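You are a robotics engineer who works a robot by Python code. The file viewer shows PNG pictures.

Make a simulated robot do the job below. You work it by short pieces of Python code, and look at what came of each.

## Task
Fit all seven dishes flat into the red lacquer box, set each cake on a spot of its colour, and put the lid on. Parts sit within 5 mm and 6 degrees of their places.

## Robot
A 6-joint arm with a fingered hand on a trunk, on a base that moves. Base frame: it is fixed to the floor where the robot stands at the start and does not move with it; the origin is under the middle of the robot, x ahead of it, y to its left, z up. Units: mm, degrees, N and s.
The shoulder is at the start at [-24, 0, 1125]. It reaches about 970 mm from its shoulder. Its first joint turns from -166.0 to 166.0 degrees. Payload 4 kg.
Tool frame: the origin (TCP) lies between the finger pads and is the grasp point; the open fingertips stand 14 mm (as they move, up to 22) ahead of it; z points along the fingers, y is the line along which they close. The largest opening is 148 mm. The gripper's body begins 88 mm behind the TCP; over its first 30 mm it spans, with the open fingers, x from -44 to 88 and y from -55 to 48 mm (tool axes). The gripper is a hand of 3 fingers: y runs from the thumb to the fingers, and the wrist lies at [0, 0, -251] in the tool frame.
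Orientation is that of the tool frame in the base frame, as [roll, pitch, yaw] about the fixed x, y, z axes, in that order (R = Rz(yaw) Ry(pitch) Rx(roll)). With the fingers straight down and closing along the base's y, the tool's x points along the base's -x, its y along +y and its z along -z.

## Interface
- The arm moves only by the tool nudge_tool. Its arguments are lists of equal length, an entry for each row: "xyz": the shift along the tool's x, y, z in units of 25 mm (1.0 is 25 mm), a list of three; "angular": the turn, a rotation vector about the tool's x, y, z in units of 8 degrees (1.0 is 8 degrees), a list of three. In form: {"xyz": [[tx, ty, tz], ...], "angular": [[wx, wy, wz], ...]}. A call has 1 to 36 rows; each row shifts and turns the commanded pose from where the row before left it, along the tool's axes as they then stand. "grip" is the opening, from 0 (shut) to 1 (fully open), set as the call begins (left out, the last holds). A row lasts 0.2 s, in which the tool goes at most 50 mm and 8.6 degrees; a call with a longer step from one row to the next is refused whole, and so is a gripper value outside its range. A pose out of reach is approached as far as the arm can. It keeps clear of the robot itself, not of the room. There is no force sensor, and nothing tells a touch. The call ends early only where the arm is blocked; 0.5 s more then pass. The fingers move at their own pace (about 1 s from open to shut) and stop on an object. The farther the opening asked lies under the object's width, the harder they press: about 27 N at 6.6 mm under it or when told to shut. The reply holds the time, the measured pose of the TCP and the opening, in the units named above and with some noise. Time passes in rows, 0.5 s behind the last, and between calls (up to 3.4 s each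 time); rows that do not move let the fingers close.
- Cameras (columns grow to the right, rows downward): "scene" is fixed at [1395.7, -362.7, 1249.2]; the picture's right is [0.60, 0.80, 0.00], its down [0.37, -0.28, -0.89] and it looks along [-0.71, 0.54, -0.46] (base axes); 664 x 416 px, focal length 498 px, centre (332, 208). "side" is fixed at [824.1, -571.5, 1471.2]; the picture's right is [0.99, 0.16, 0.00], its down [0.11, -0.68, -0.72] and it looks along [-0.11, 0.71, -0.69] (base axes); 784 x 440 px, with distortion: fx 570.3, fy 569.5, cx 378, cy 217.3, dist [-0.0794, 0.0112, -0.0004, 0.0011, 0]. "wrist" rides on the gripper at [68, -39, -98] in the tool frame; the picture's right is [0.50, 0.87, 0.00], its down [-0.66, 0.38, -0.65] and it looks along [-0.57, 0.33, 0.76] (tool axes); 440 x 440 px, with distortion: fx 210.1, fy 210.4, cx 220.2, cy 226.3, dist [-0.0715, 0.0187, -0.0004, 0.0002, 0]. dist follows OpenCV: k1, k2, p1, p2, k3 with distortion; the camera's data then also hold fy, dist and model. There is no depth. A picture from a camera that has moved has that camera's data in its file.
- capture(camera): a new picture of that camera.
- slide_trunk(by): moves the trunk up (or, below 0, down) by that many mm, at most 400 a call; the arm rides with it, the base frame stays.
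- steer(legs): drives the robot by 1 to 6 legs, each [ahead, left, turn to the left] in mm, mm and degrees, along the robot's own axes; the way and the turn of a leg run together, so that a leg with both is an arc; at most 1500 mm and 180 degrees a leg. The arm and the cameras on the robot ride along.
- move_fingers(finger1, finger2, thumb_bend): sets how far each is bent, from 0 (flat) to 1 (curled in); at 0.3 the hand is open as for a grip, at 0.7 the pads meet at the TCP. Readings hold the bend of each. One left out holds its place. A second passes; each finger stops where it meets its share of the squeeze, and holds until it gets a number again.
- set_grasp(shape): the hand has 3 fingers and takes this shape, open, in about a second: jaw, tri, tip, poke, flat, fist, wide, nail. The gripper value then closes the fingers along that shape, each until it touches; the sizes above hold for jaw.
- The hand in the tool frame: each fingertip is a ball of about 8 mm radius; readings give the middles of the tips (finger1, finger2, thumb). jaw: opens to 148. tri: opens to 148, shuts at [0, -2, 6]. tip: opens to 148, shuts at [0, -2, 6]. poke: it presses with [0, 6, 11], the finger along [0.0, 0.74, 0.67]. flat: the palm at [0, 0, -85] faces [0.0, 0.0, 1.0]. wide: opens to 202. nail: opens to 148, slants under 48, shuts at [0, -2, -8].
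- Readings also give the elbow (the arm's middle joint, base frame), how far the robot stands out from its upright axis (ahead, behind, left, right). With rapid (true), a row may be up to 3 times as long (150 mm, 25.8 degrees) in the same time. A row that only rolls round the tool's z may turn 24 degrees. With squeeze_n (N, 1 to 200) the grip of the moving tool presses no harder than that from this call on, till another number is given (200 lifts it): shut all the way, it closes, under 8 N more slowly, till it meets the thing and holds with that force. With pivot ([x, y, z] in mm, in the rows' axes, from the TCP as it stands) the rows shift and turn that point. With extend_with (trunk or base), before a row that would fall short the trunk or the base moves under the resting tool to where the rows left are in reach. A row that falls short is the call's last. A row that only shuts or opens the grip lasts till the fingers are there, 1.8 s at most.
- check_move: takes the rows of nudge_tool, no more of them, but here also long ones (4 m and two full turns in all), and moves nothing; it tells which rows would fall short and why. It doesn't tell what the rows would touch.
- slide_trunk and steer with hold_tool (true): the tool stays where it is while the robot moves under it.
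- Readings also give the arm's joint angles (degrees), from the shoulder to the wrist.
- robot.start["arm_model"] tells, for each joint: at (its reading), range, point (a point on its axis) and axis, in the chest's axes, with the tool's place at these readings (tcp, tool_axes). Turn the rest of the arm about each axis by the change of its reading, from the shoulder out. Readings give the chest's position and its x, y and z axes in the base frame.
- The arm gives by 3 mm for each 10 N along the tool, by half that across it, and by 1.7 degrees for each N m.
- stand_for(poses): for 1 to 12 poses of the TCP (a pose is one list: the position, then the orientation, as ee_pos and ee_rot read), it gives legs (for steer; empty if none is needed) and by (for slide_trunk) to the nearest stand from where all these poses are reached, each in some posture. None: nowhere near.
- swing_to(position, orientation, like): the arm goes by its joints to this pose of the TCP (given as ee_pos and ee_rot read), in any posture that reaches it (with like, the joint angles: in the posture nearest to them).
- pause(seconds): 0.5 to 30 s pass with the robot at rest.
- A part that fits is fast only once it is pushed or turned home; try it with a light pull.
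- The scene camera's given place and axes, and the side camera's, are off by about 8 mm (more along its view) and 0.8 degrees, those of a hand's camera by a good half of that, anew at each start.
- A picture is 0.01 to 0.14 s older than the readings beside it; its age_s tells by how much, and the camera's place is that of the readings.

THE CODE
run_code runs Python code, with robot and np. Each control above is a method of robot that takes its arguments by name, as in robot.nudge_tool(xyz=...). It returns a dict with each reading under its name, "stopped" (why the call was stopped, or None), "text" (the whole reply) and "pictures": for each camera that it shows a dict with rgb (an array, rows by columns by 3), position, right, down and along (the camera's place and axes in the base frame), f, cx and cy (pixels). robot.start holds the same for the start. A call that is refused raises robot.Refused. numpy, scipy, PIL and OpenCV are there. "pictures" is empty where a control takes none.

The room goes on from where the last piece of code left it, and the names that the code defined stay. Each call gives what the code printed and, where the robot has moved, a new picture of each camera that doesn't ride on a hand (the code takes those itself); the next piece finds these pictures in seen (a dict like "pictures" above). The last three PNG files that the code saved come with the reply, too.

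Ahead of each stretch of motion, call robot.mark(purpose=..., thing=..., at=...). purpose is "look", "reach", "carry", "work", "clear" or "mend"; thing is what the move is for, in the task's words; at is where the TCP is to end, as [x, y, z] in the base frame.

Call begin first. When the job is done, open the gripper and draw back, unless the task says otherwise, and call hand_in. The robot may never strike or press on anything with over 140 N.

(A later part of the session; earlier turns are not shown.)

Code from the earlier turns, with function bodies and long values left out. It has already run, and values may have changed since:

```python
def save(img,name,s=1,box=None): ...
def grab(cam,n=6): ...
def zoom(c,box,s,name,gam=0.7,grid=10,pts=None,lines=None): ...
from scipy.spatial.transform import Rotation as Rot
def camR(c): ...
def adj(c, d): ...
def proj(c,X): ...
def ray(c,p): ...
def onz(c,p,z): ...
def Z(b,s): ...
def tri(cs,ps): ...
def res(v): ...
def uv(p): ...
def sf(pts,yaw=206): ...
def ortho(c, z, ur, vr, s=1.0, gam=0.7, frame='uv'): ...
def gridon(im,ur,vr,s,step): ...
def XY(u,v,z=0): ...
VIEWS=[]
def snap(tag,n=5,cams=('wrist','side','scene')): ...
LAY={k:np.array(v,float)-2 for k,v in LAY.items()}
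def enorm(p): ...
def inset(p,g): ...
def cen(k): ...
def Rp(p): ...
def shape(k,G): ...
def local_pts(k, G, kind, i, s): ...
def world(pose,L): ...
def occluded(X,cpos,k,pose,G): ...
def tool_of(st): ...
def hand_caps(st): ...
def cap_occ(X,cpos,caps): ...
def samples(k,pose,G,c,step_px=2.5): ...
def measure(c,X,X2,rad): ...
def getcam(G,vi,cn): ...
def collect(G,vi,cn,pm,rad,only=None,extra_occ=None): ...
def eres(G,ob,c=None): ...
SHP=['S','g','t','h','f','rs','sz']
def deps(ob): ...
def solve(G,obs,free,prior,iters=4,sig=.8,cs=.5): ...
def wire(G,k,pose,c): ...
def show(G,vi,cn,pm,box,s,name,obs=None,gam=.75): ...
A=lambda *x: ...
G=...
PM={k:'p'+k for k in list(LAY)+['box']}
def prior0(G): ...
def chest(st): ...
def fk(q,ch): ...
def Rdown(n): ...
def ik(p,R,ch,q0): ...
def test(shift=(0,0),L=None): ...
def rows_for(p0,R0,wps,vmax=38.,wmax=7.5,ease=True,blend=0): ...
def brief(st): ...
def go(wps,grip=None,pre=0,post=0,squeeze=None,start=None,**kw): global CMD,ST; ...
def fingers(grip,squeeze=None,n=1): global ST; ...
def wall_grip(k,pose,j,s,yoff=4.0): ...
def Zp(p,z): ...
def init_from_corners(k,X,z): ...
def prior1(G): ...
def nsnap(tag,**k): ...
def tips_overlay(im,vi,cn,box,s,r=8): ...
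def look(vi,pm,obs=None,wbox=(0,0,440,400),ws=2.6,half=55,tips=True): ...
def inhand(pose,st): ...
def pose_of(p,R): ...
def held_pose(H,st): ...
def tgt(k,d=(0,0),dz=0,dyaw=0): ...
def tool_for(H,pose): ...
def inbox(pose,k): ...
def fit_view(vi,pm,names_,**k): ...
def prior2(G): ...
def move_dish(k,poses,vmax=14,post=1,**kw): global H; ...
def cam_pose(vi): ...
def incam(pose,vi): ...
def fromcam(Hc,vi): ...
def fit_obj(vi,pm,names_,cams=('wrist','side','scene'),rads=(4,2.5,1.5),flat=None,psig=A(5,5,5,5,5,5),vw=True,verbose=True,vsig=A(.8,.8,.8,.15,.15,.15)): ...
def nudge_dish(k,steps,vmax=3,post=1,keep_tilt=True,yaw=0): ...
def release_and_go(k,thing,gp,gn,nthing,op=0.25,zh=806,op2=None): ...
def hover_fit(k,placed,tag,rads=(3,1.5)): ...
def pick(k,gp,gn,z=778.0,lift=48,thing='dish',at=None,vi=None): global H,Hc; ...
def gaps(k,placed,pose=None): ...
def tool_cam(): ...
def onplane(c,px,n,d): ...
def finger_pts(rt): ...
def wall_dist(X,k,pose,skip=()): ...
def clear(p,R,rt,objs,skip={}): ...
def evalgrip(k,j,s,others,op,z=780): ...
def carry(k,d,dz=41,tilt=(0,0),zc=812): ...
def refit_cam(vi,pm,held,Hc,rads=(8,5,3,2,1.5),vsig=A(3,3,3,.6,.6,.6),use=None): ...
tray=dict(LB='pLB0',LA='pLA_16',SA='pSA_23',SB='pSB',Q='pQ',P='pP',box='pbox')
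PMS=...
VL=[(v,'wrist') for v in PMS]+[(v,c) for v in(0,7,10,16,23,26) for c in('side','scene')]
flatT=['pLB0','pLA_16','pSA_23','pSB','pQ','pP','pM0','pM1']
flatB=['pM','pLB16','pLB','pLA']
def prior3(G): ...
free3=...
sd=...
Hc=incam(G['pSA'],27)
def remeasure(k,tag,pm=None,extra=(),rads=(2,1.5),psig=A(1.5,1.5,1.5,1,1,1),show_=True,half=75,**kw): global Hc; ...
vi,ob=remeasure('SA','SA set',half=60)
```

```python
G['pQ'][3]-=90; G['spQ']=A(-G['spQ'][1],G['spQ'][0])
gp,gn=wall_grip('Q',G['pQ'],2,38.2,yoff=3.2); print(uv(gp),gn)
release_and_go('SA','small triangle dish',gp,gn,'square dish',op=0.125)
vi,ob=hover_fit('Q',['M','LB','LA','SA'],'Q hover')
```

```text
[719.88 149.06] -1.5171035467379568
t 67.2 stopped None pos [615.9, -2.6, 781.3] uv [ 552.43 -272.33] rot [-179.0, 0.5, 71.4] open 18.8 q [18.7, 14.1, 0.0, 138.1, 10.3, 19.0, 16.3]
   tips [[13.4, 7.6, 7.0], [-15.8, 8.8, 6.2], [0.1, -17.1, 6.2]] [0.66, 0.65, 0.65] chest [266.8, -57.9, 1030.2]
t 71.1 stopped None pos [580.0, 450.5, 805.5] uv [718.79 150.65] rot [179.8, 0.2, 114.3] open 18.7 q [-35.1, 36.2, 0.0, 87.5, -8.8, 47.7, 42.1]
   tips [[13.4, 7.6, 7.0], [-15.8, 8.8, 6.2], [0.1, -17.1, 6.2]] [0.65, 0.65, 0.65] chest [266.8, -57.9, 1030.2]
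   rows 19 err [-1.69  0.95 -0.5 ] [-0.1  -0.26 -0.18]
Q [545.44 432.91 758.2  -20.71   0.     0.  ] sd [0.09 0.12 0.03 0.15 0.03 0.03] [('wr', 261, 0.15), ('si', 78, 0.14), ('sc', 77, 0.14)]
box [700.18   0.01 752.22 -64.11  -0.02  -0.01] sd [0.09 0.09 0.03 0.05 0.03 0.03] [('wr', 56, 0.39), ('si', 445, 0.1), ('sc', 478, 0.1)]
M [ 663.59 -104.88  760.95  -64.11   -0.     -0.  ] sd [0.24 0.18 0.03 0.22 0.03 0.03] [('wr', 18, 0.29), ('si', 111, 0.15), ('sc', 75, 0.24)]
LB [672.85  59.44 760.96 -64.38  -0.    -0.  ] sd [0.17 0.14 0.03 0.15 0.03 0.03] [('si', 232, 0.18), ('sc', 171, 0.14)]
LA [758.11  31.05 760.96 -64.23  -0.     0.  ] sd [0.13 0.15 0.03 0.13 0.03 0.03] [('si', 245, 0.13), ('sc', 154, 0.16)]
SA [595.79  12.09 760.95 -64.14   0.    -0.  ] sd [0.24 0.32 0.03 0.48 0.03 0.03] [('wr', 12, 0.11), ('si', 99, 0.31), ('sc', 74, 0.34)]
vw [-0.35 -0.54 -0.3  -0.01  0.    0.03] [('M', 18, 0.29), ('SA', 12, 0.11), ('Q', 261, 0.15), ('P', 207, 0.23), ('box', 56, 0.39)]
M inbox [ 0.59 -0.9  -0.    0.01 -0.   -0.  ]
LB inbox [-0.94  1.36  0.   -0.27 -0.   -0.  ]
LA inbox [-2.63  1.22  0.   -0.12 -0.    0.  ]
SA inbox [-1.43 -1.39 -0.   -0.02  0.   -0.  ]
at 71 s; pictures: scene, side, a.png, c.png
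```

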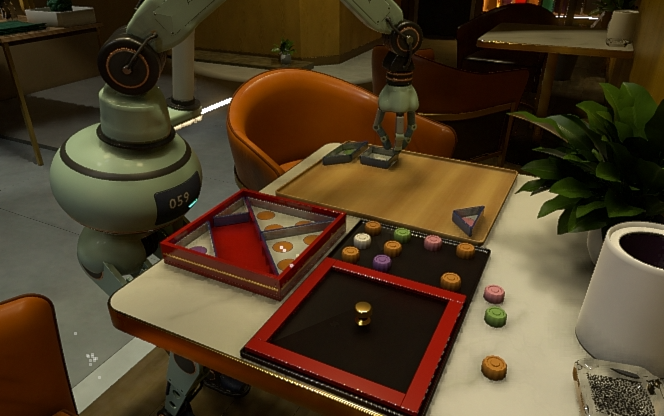

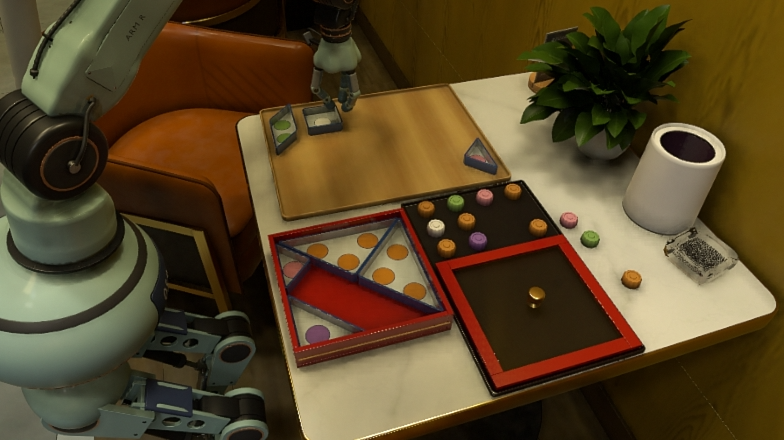

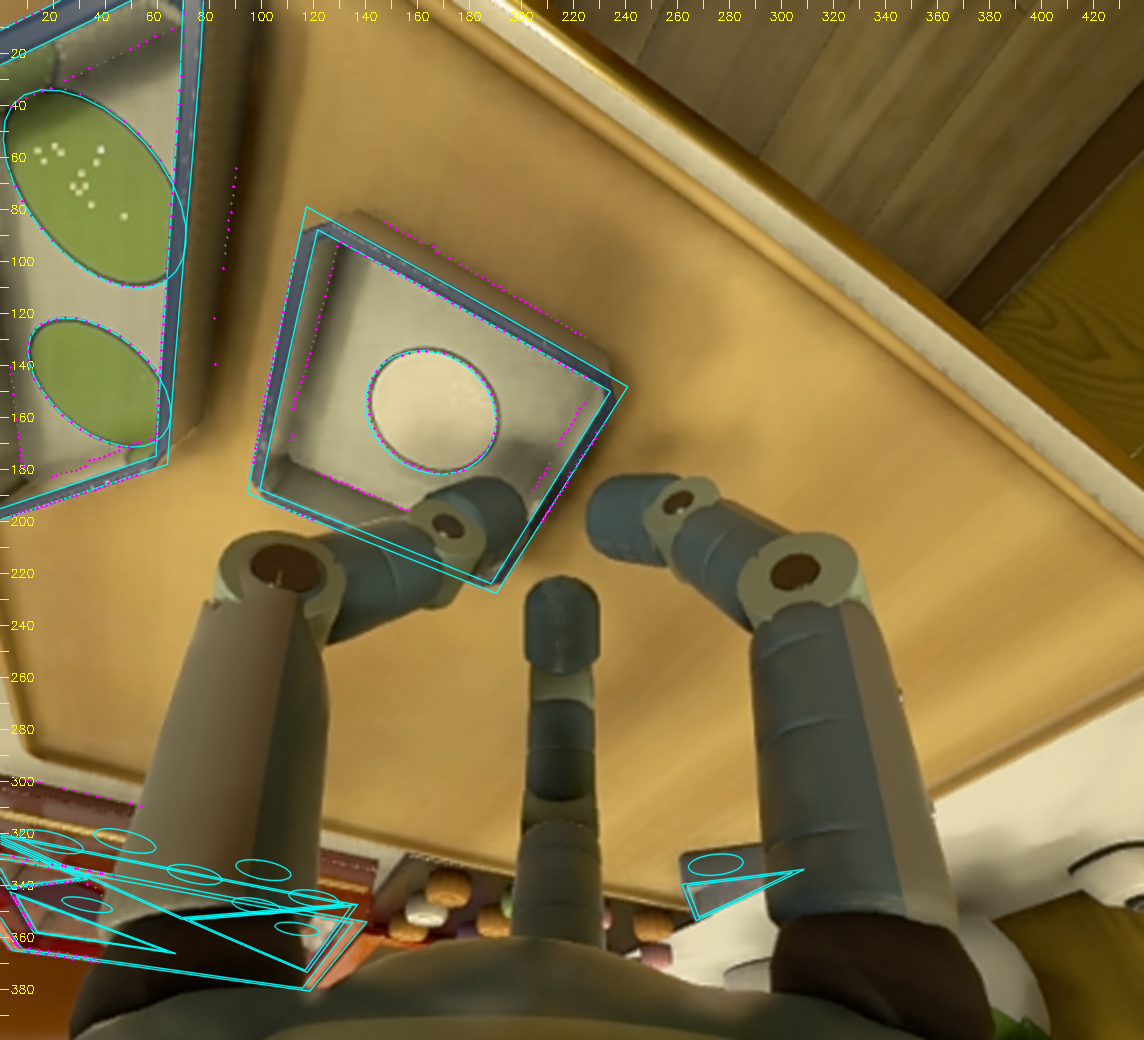

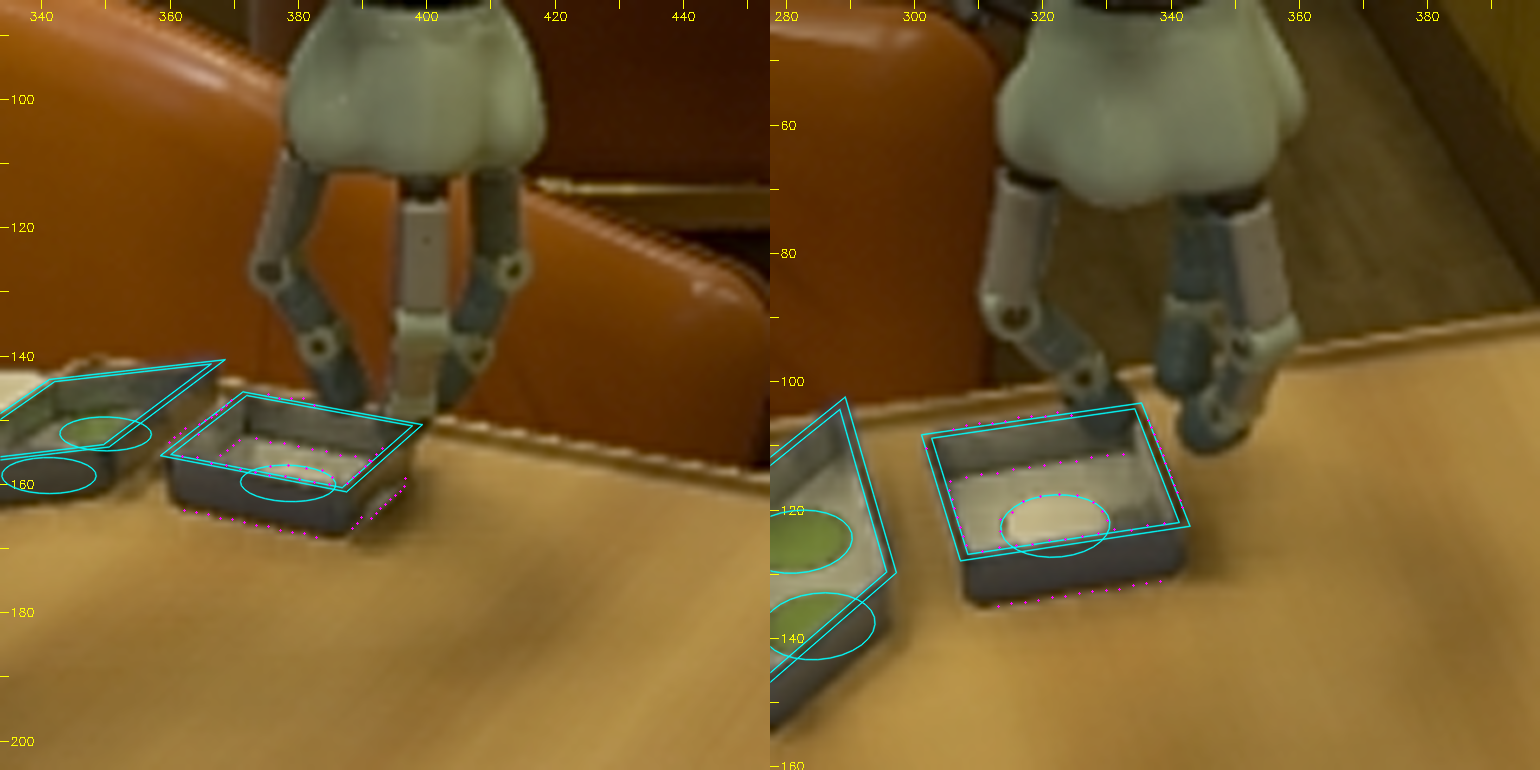

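```python
gp,gn=wall_grip('Q',G['pQ'],2,38.2,yoff=3.2)
pick('Q',gp,gn,z=778.0,thing='square dish',at=XY(603,-337,780).tolist())
vi,ob=remeasure('Q','Q lifted',rads=(4,2.5,1.5),psig=A(3,3,3,3,3,3),half=55)
```

```text
t 72.4 stopped None pos [582.9, 449.9, 777.2] uv [721.13 148.84] rot [179.9, -0.3, 114.3] open 18.7 q [-34.2, 38.7, 0.0, 87.9, -8.3, 44.6, 41.3]
   tips [[13.4, 7.6, 7.0], [-15.8, 8.8, 6.2], [0.1, -17.1, 6.2]] [0.65, 0.65, 0.65] chest [266.8, -57.9, 1030.2]
   rows 4 err [ 0.92  0.65 -0.8 ] [0.31 0.03 0.01]
t 73.9 stopped None pos [583.0, 450.0, 776.7] uv [721.26 148.89] rot [179.9, -0.3, 114.3] open 2.8 q [-34.2, 38.7, 0.0, 87.9, -8.4, 44.5, 41.3]
   tips [[5.4, 2.3, 5.7], [-4.8, 2.1, 5.8], [0.1, -10.0, 4.8]] [0.71, 0.71, 0.68] chest [266.8, -57.8, 1030.2]
Q [546.22 433.76 758.5  -21.19  -0.13  -0.14] sd [0.12 0.22 0.19 0.16 0.17 0.3 ] [('wr', 259, 0.19), ('si', 59, 0.2), ('sc', 60, 0.15)]
vw [-0.54 -0.27  0.91  0.01  0.05  0.01] [('Q', 259, 0.19), ('P', 104, 0.2), ('box', 32, 0.27)]
t 75.1 stopped None pos [583.2, 450.7, 823.5] uv [721.75 149.43] rot [-179.7, -0.1, 114.3] open 2.8 q [-34.8, 34.6, 0.0, 86.7, -7.7, 50.2, 40.8]
   tips [[3.4, 2.8, 4.9], [-4.8, 2.1, 5.8], [0.1, -10.0, 4.8]] [0.71, 0.71, 0.68] chest [266.8, -57.8, 1030.2]
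   rows 5 err [ 0.2  0.7 -1.2] [-0.35  0.28  0.  ]
vw [-0.34  0.48  0.11  0.05 -0.12 -0.01] [('M', 19, 0.74), ('SA', 20, 0.44), ('P', 241, 0.17), ('box', 80, 0.31)]
Q [546.77 434.53 805.59 -21.16  -0.5   -0.5 ] sd [0.12 0.14 0.21 0.14 0.17 0.32] [('wr', 255, 0.18), ('si', 70, 0.26), ('sc', 44, 0.33)]
vw [-0.48  0.65 -0.19  0.02 -0.06  0.05] [('M', 19, 0.78), ('SA', 20, 0.4), ('Q', 255, 0.18), ('P', 238, 0.17), ('box', 80, 0.29)]
slip [-0.08  0.01  0.37] [-0.56  0.16  0.07] inbox [-457.89  106.7    44.63   42.96   -0.5    -0.5 ]
at 75 s; pictures: scene, side, a.png, c.png
```

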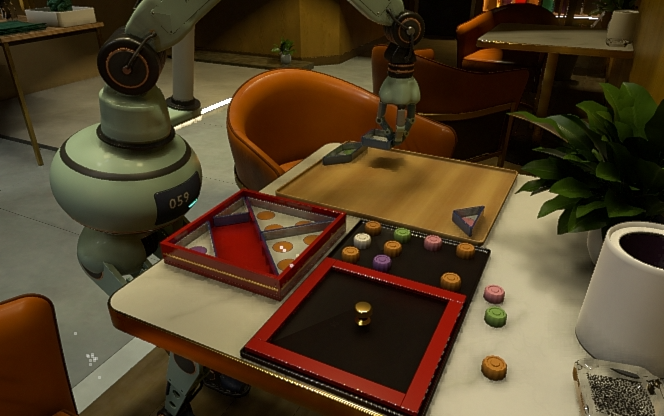

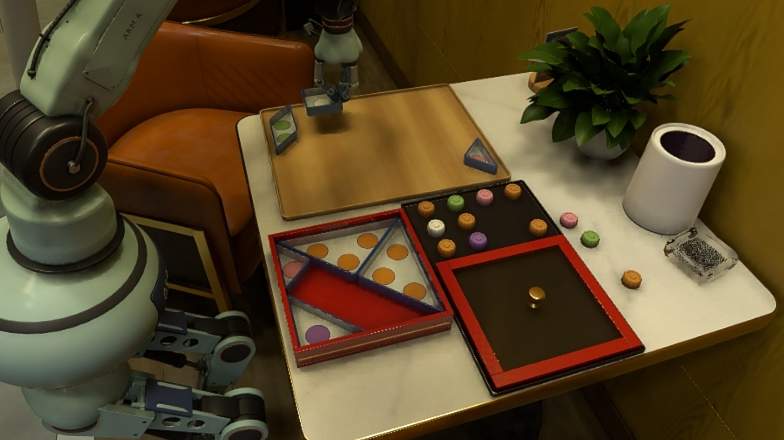

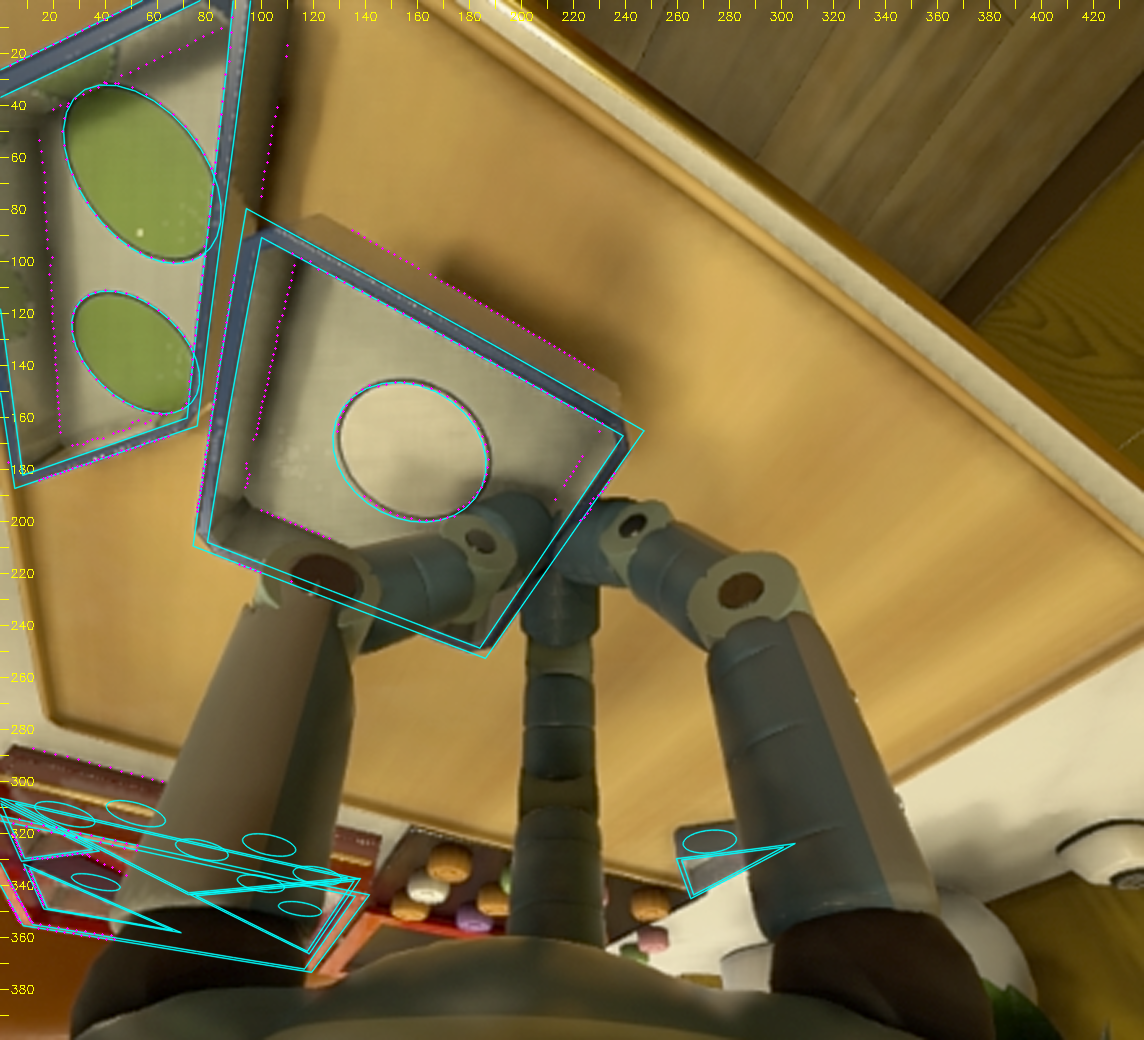

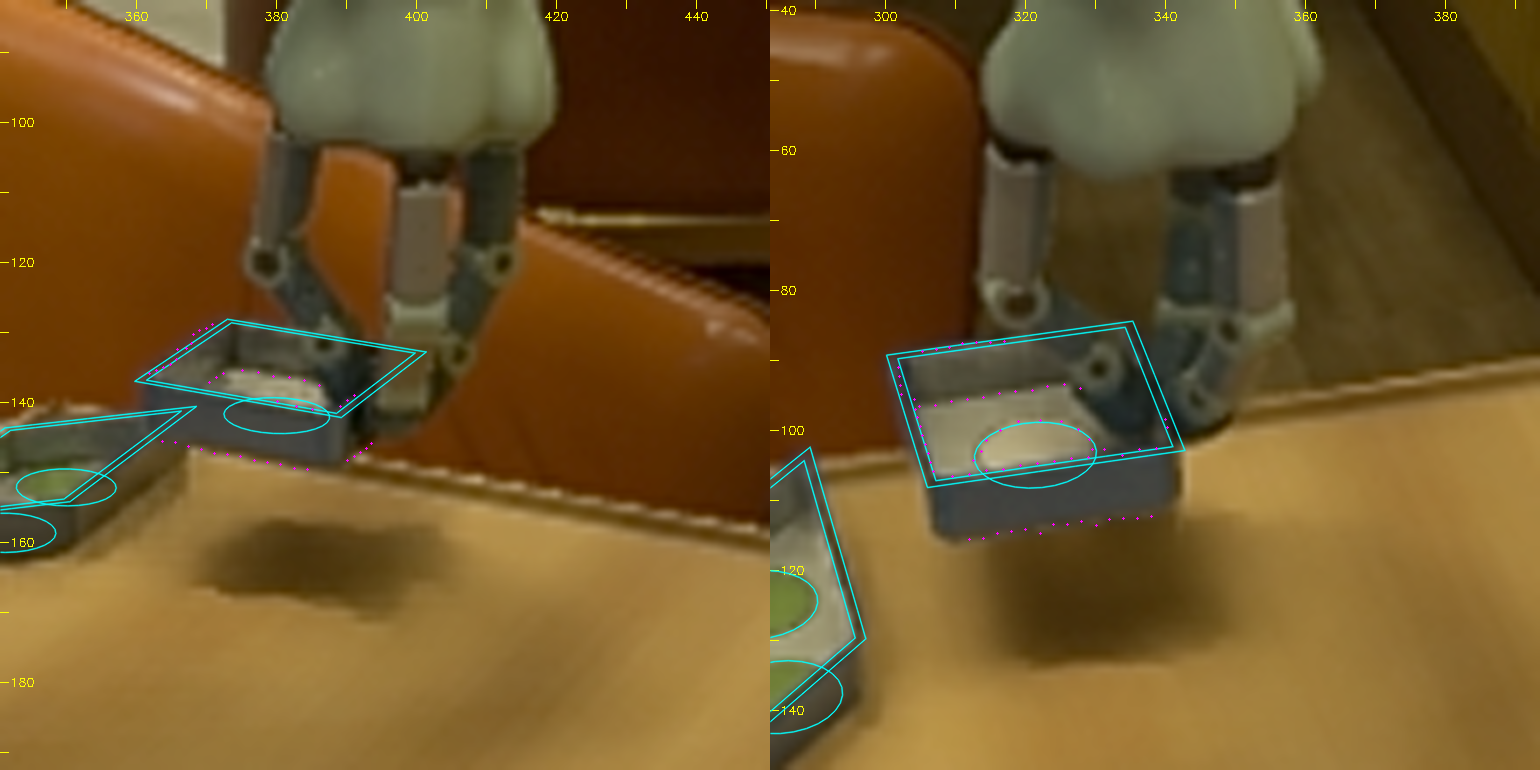

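```python
carry('Q',(2.5,3.5),dz=39)
vi,ob=remeasure('Q','Q over box',half=60); print(gaps('Q',['M','LB','LA','SA']))
```

```text
t 79.0 stopped None pos [694.6, -39.5, 819.2] uv [ 606.99 -339.99] rot [-179.8, -0.6, 71.5] open 2.8 q [26.4, 15.1, 0.0, 124.6, 10.6, 31.1, 9.3]
   tips [[3.4, 2.8, 4.9], [-4.8, 2.1, 5.8], [-0.3, -9.4, 5.3]] [0.71, 0.71, 0.68] chest [266.9, -57.9, 1030.2]
   rows 18 err [ 1.99 -1.56  1.51] [-0.27 -0.28  0.15]
vw [-1.    0.24  0.12 -0.1  -0.07 -0.16] [('LB', 269, 0.35), ('LA', 410, 0.16), ('M', 9, 0.14), ('SA', 112, 0.17), ('box', 241, 0.28)]
Q [656.45 -25.02 800.22 -64.09  -0.77  -0.75] sd [0.09 0.08 0.13 0.11 0.18 0.23] [('wr', 272, 0.16), ('si', 96, 0.34), ('sc', 25, 0.18)]
vw [-0.88  0.08 -0.02 -0.16 -0.12 -0.15] [('LB', 269, 0.24), ('LA', 407, 0.16), ('M', 8, 0.13), ('SA', 112, 0.18), ('Q', 272, 0.16), ('box', 242, 0.26)]
slip [ 0.32  0.07 -0.2 ] [-0.48  0.28  0.47] inbox [ 3.43  4.75 39.27  0.03 -0.77 -0.75]
{'-y': 7.2, 'M': 3.3, 'LB': 1.7, 'LA': 3.1, 'SA': 9.0}
at 79 s; pictures: scene, side, a.png, c.png
```

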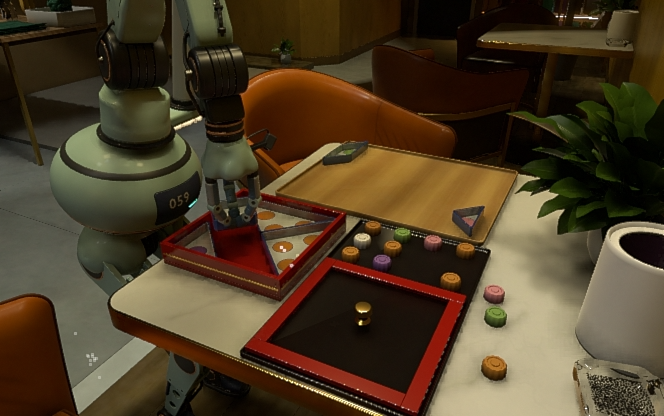

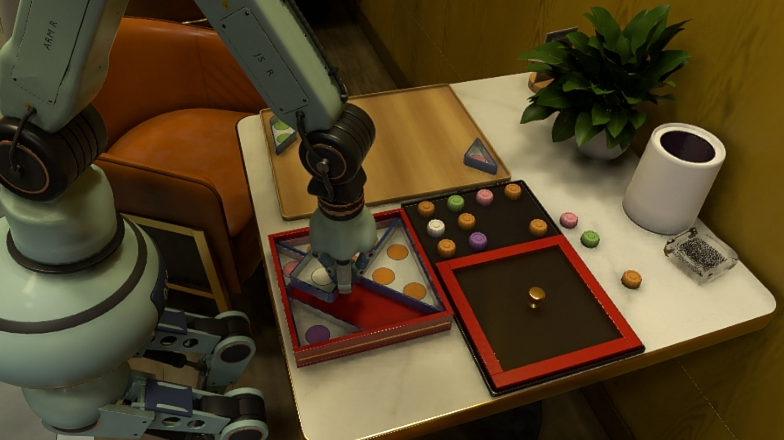

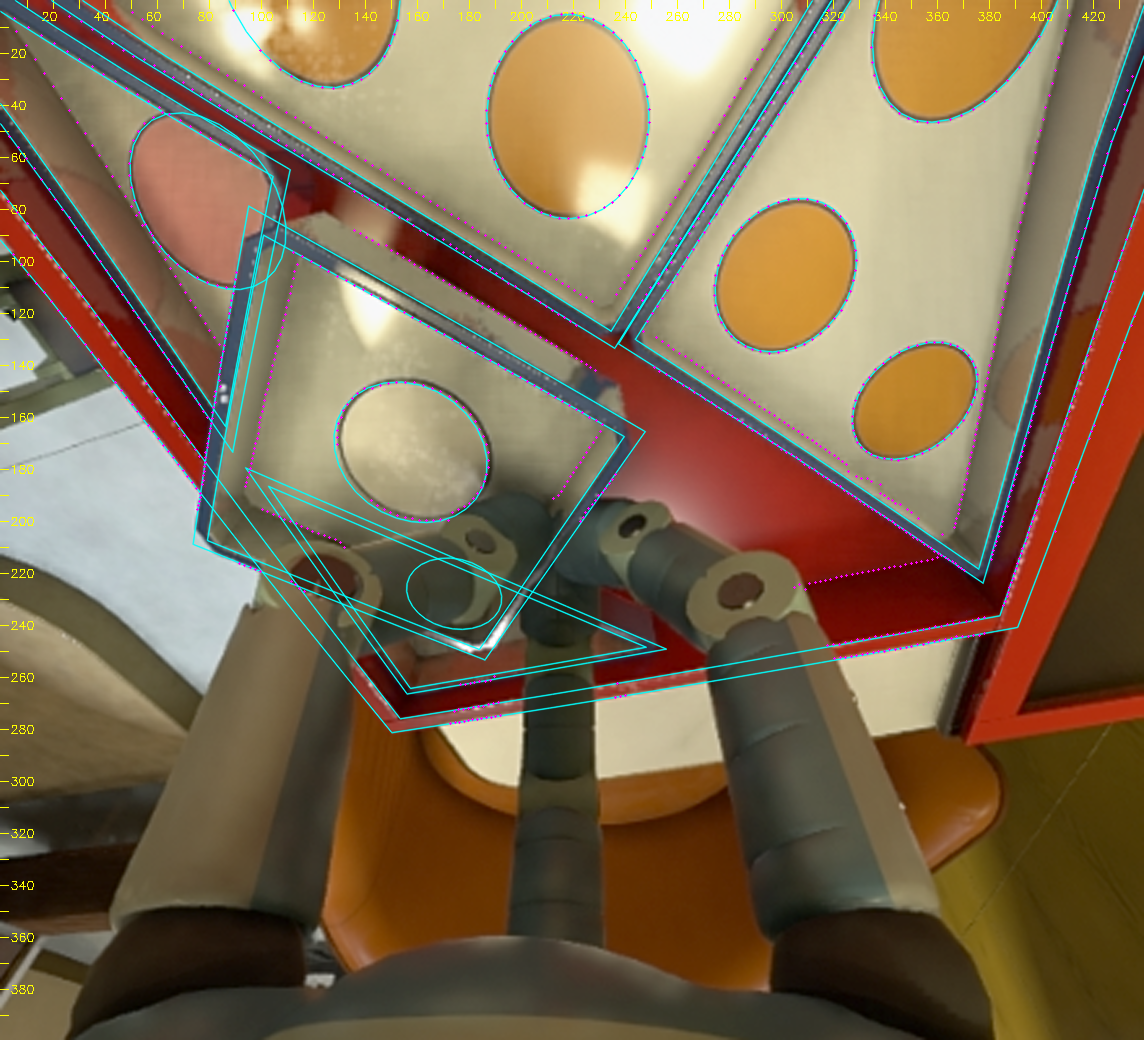

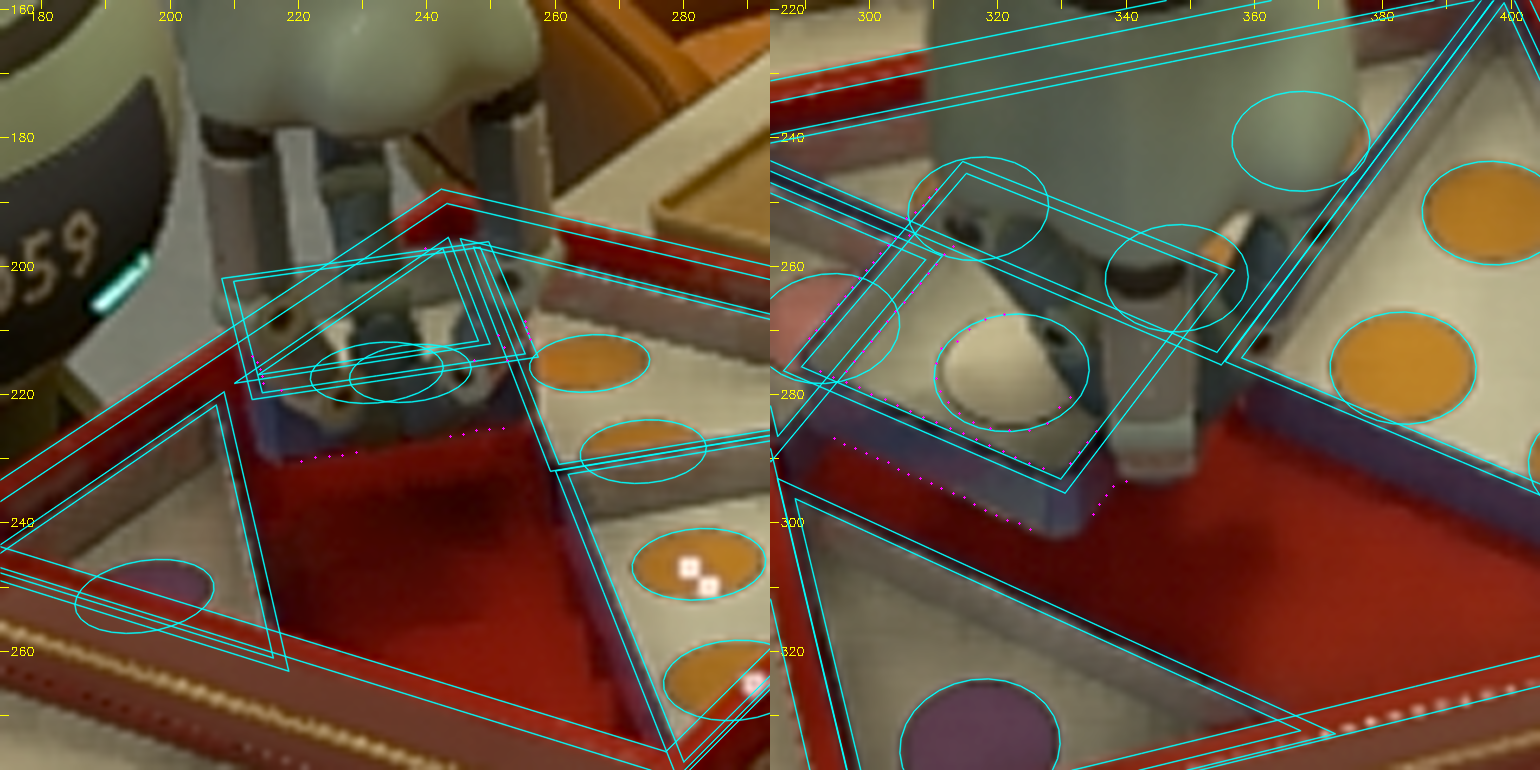

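```python
move_dish('Q',[tgt('Q',(2.9,3.2),dz=24)],vmax=6)
vi,ob=remeasure('Q','Q mid',half=60,show_=False); print(gaps('Q',['M','LB','LA','SA']))
```

```text
t 80.2 stopped None pos [693.6, -39.5, 803.0] uv [ 606.09 -339.56] rot [-178.7, -1.6, 71.3] open 2.8 q [27.0, 17.5, 0.0, 124.5, 13.6, 29.8, 6.0]
   tips [[3.4, 2.8, 4.9], [-4.8, 2.1, 5.8], [-0.3, -9.4, 5.3]] [0.71, 0.71, 0.68] chest [266.8, -57.8, 1030.2]
   rows 5 err [ 0.39  0.47 -0.24] [ 0.53 -0.02 -0.16]
vw [-0.2  -0.15  0.49 -0.05  0.   -0.07] [('LB', 284, 0.33), ('LA', 419, 0.17), ('M', 20, 0.47), ('SA', 138, 0.23), ('box', 253, 0.26)]
Q [655.26 -24.98 785.29 -64.05   0.13  -0.41] sd [0.08 0.08 0.15 0.13 0.19 0.27] [('wr', 260, 0.2), ('si', 95, 0.29), ('sc', 18, 0.37)]
vw [-0.11 -0.24  0.38 -0.08 -0.04 -0.05] [('LB', 284, 0.26), ('LA', 419, 0.17), ('M', 20, 0.48), ('SA', 123, 0.21), ('Q', 260, 0.2), ('box', 253, 0.25)]
slip [-0.03  0.14 -0.14] [-0.37  0.3   0.12] inbox [ 2.88  3.7  24.34  0.06  0.13 -0.41]
{'-y': 6.1, 'M': 2.9, 'LB': 2.1, 'LA': 3.5, 'SA': 7.8}
at 80 s; pictures: scene, side
```

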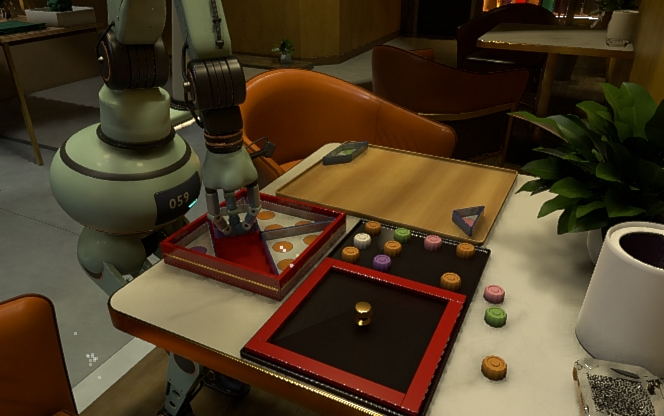

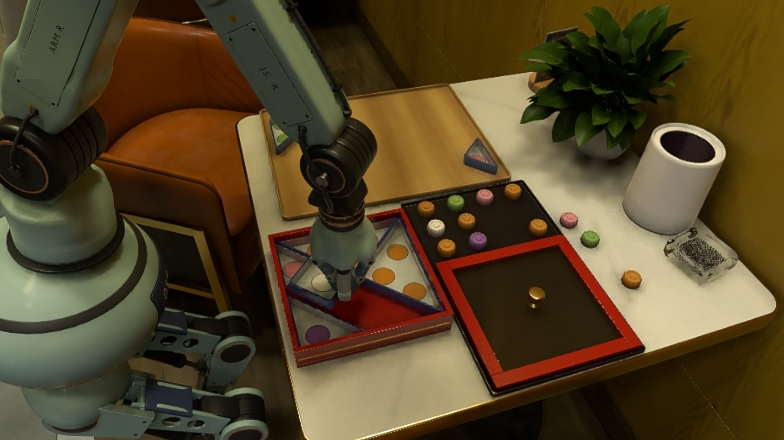

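```python
nudge_dish('Q',[(2.9,3.3,15),(-0.5,-0.1,3)],vmax=5)
vi,ob=remeasure('Q','Q low',half=60,show_=False); print(gaps('Q',['M','LB','LA','SA']))
```

```text
t 81.7 stopped None pos [688.4, -38.2, 781.3] uv [ 601.98 -336.11] rot [-178.7, -1.6, 71.3] open 2.8 q [26.6, 20.0, 0.0, 125.7, 15.2, 26.2, 4.5]
   tips [[3.4, 2.8, 4.9], [-4.8, 2.1, 5.8], [-0.3, -9.4, 5.3]] [0.71, 0.71, 0.68] chest [266.9, -57.9, 1030.2]
   rows 7 err [-0.29 -0.04 -0.36] [-0.   -0.    0.06]
vw [-0.32  0.27 -0.51 -0.05  0.06 -0.05] [('LB', 309, 0.47), ('LA', 398, 0.17), ('M', 44, 0.5), ('SA', 135, 0.22), ('box', 223, 0.27)]
Q [650.17 -23.91 763.48 -64.22   0.65  -0.04] sd [0.09 0.11 0.16 0.13 0.21 0.25] [('wr', 229, 0.17), ('si', 72, 0.61), ('sc', 19, 0.3)]
vw [-0.21  0.12 -0.6  -0.09  0.01 -0.03] [('LB', 311, 0.34), ('LA', 400, 0.15), ('M', 45, 0.51), ('SA', 135, 0.32), ('Q', 229, 0.17), ('box', 218, 0.26)]
slip [ 0.15 -0.25  0.05] [ 0.59 -0.34 -0.02] inbox [-0.31 -0.41  2.53 -0.1   0.65 -0.04]
{'-y': 2.0, 'M': 2.2, 'LB': 2.8, 'LA': 5.5, 'SA': 2.7}
at 82 s; pictures: scene, side
```

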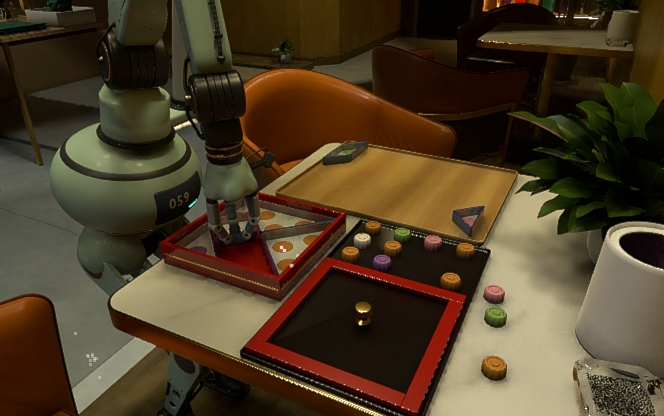

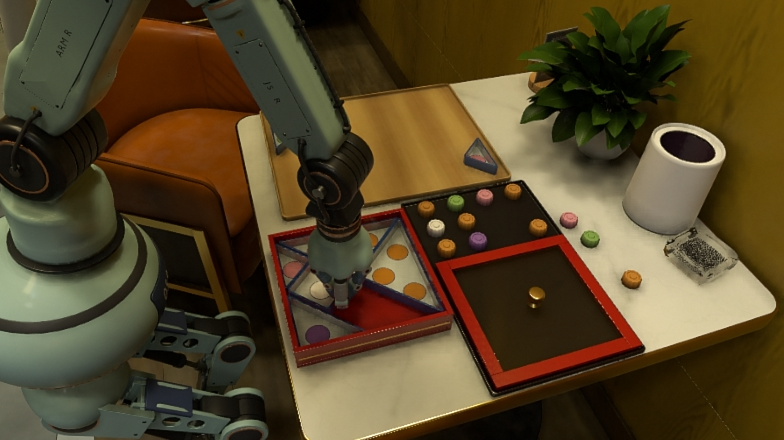

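```python
nudge_dish('Q',[(-2.1,-1.5,0.2)],vmax=2)
vi,ob=remeasure('Q','Q set',half=60); print(gaps('Q',['M','LB','LA','SA']))
```

```text
t 82.6 stopped None pos [686.8, -36.6, 780.1] uv [ 601.25 -333.97] rot [-178.7, -1.4, 71.5] open 2.8 q [26.3, 20.1, 0.0, 126.1, 15.4, 25.6, 4.5]
   tips [[3.4, 2.8, 4.9], [-4.8, 2.1, 5.8], [-0.3, -9.4, 5.3]] [0.71, 0.71, 0.68] chest [266.8, -57.9, 1030.2]
   rows 4 err [0.14 0.39 1.12] [-0.19  0.06  0.1 ]
vw [-0.14 -0.35  0.23  0.05 -0.02 -0.08] [('LB', 329, 0.42), ('LA', 396, 0.16), ('M', 46, 0.47), ('SA', 137, 0.2), ('box', 213, 0.23)]
Q [648.31 -22.56 761.   -64.22   0.65   0.27] sd [0.09 0.11 0.16 0.13 0.21 0.25] [('wr', 232, 0.15), ('si', 71, 0.56), ('sc', 17, 0.2)]
vw [-0.05 -0.48  0.16  0.01 -0.06 -0.06] [('LB', 330, 0.3), ('LA', 395, 0.14), ('M', 46, 0.47), ('SA', 137, 0.31), ('Q', 232, 0.15), ('box', 212, 0.21)]
slip [-0.1  -0.1   0.32] [ 0.07 -0.26 -0.2 ] inbox [-2.34 -1.5   0.05 -0.1   0.65  0.27]
{'-y': 0.9, 'M': 2.9, 'LB': 2.2, 'LA': 6.6, 'SA': 0.5}
at 83 s; pictures: scene, side, a.png, c.png
```

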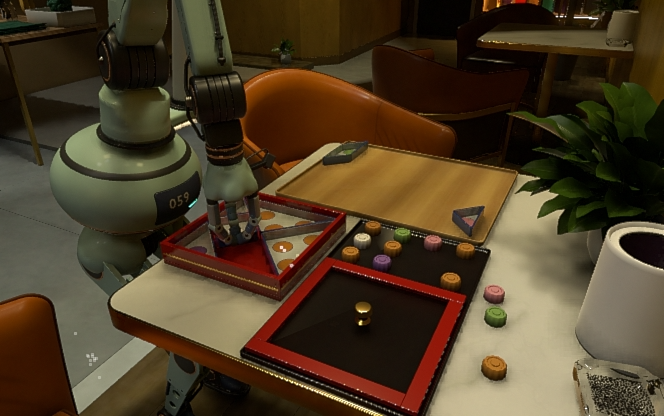

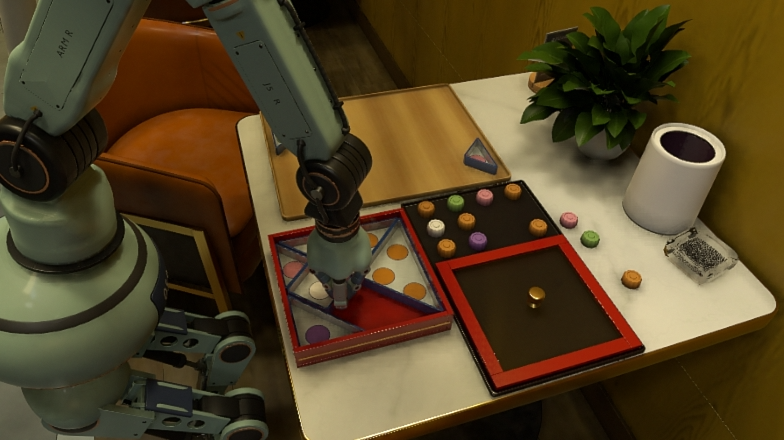

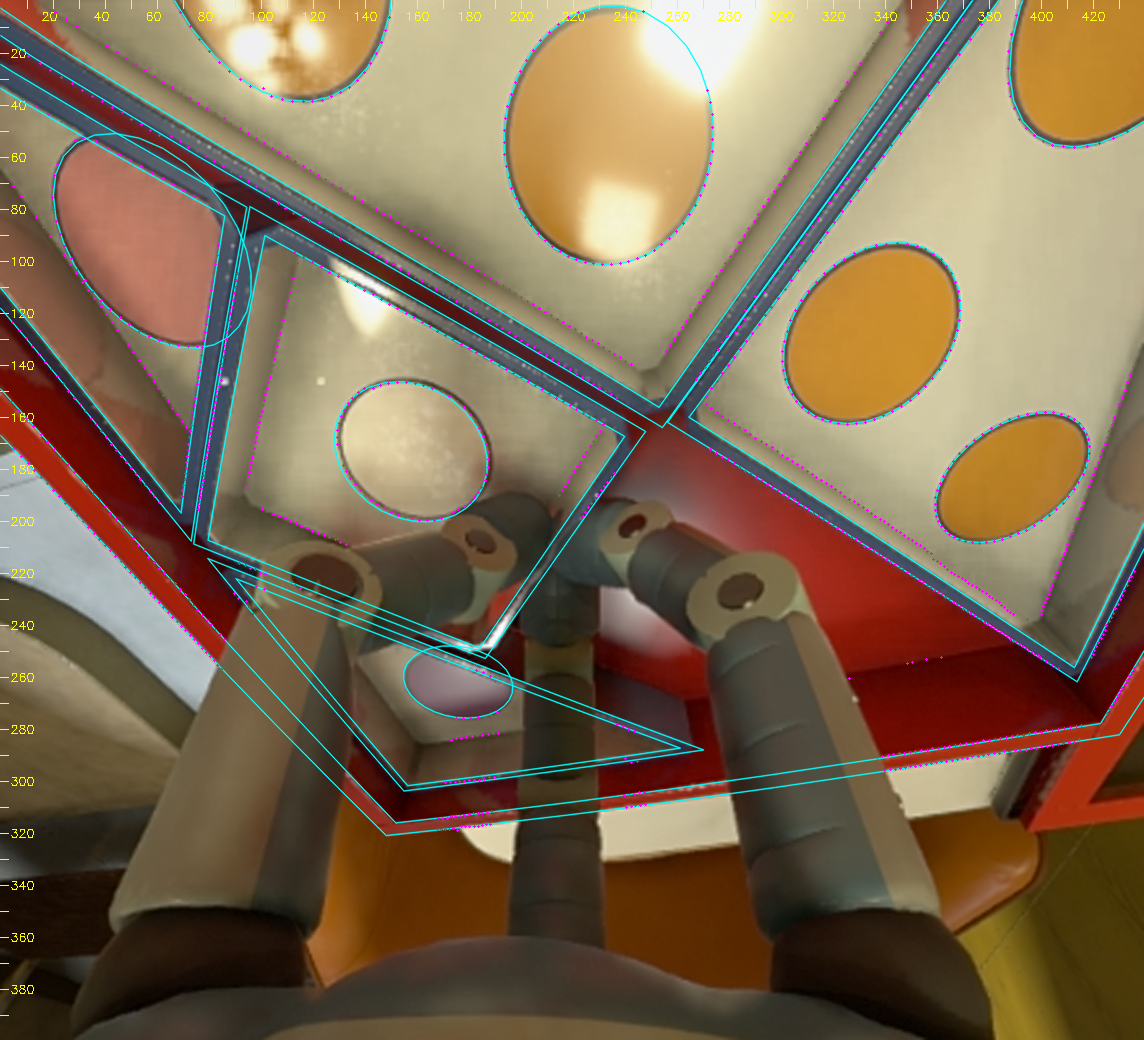

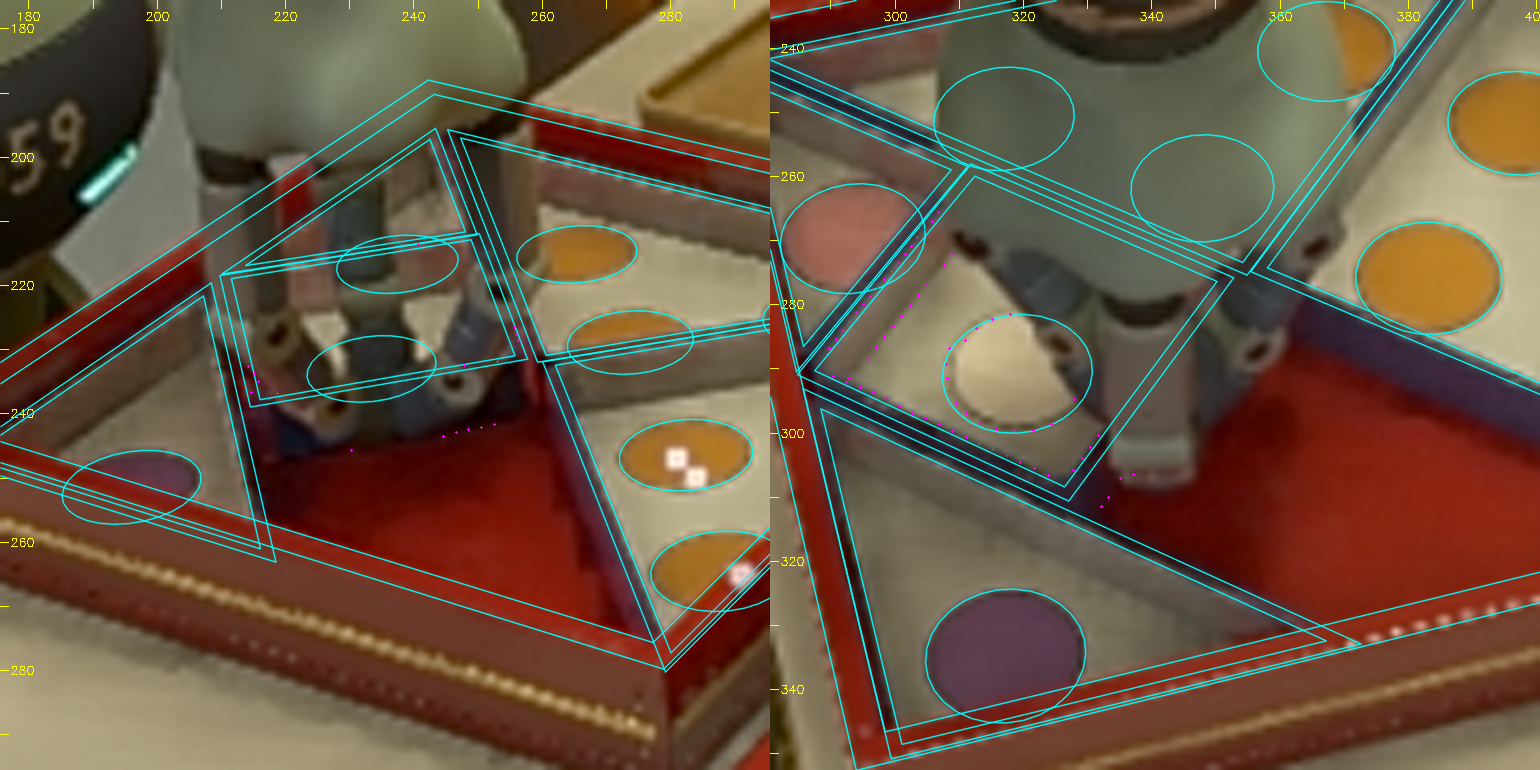

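```python
G['pP'][3]-=180; G['spP']=-G['spP'].reshape(-1,2)[::-1].ravel(); print(G['spP'])
for d in((-3,-2),(-2.5,-1.5),(1.2,1.6)): print(d,gaps('P',['M','LA','Q'],tgt('P',d)))
gp,gn=wall_grip('P',G['pP'],3,53,yoff=3.2); print(uv(gp),gn)
release_and_go('Q','square dish',gp,gn,'parallelogram dish',op=0.125)
vi,ob=hover_fit('P',['M','LB','LA','SA','Q'],'P hover')
```

```text
[  0.17  25.08  -0.09 -24.56]
(-3, -2) {'+x': 4.3, '+y': 7.1, 'M': 3.2, 'LA': 3.2, 'Q': 4.3}
(-2.5, -1.5) {'+x': 3.8, '+y': 6.6, 'M': 3.2, 'LA': 3.2, 'Q': 5.1}
(1.2, 1.6) {'+x': 0.1, '+y': 3.5, 'M': 2.8, 'LA': 3.6, 'Q': 9.9}
[622.33 165.21] -1.5261256656936766
t 83.8 stopped None pos [686.7, -36.7, 780.3] uv [ 601.11 -334.02] rot [-178.8, -1.6, 71.5] open 18.3 q [26.3, 20.1, 0.0, 126.0, 15.4, 25.7, 4.5]
   tips [[13.5, 8.8, 4.4], [-14.0, 8.2, 6.5], [0.4, -17.4, 5.9]] [0.65, 0.65, 0.65] chest [266.8, -57.9, 1030.2]
t 87.8 stopped None pos [485.3, 421.1, 802.9] uv [620.78 165.74] rot [-179.6, 0.3, 114.2] open 18.4 q [-42.7, 29.4, 0.0, 103.6, -11.2, 40.0, 52.5]
   tips [[14.1, 8.7, 6.1], [-14.5, 9.1, 5.9], [0.4, -17.4, 5.9]] [0.65, 0.65, 0.65] chest [266.8, -58.0, 1030.2]
   rows 20 err [-1.62 -0.2  -3.1 ] [-0.44  0.24 -0.27]
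P [ 471.62  386.12  758.2  -155.66    0.     -0.  ] sd [0.22 0.38 0.03 0.17 0.03 0.03] [('wr', 159, 0.16), ('si', 103, 0.13), ('sc', 78, 0.24)]
box [700.2    0.02 752.22 -64.11  -0.02  -0.01] sd [0.09 0.09 0.03 0.05 0.03 0.03] [('wr', 17, 0.35), ('si', 447, 0.1), ('sc', 482, 0.11)]
M [ 663.59 -105.1   760.95  -63.95   -0.     -0.  ] sd [0.24 0.19 0.03 0.23 0.03 0.03] [('si', 111, 0.1), ('sc', 63, 0.23)]
LB [672.81  59.36 760.96 -64.4   -0.    -0.  ] sd [0.17 0.15 0.03 0.15 0.03 0.03] [('si', 213, 0.18), ('sc', 171, 0.14)]
LA [758.12  31.07 760.96 -64.24  -0.     0.  ] sd [0.13 0.15 0.03 0.13 0.03 0.03] [('si', 249, 0.13), ('sc', 156, 0.16)]
SA [596.07  11.69 760.95 -64.25   0.    -0.  ] sd [0.28 0.33 0.03 0.49 0.03 0.03] [('si', 82, 0.33), ('sc', 60, 0.41)]
Q [647.87 -22.22 760.95 -64.28  -0.     0.  ] sd [0.19 0.2  0.03 0.48 0.03 0.03] [('si', 146, 0.35), ('sc', 86, 0.23)]
vw [ 0.57  0.1   0.57  0.01 -0.   -0.  ] [('P', 159, 0.16), ('box', 17, 0.35)]
M inbox [ 0.78 -1.02 -0.    0.16 -0.   -0.  ]
LB inbox [-0.88  1.27  0.   -0.28 -0.   -0.  ]
LA inbox [-2.64  1.21  0.01 -0.13 -0.    0.  ]
SA inbox [-0.95 -1.34  0.   -0.14  0.   -0.  ]
Q inbox [-2.84 -1.77 -0.   -0.17 -0.    0.  ]
at 88 s; pictures: scene, side, a.png, c.png
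```

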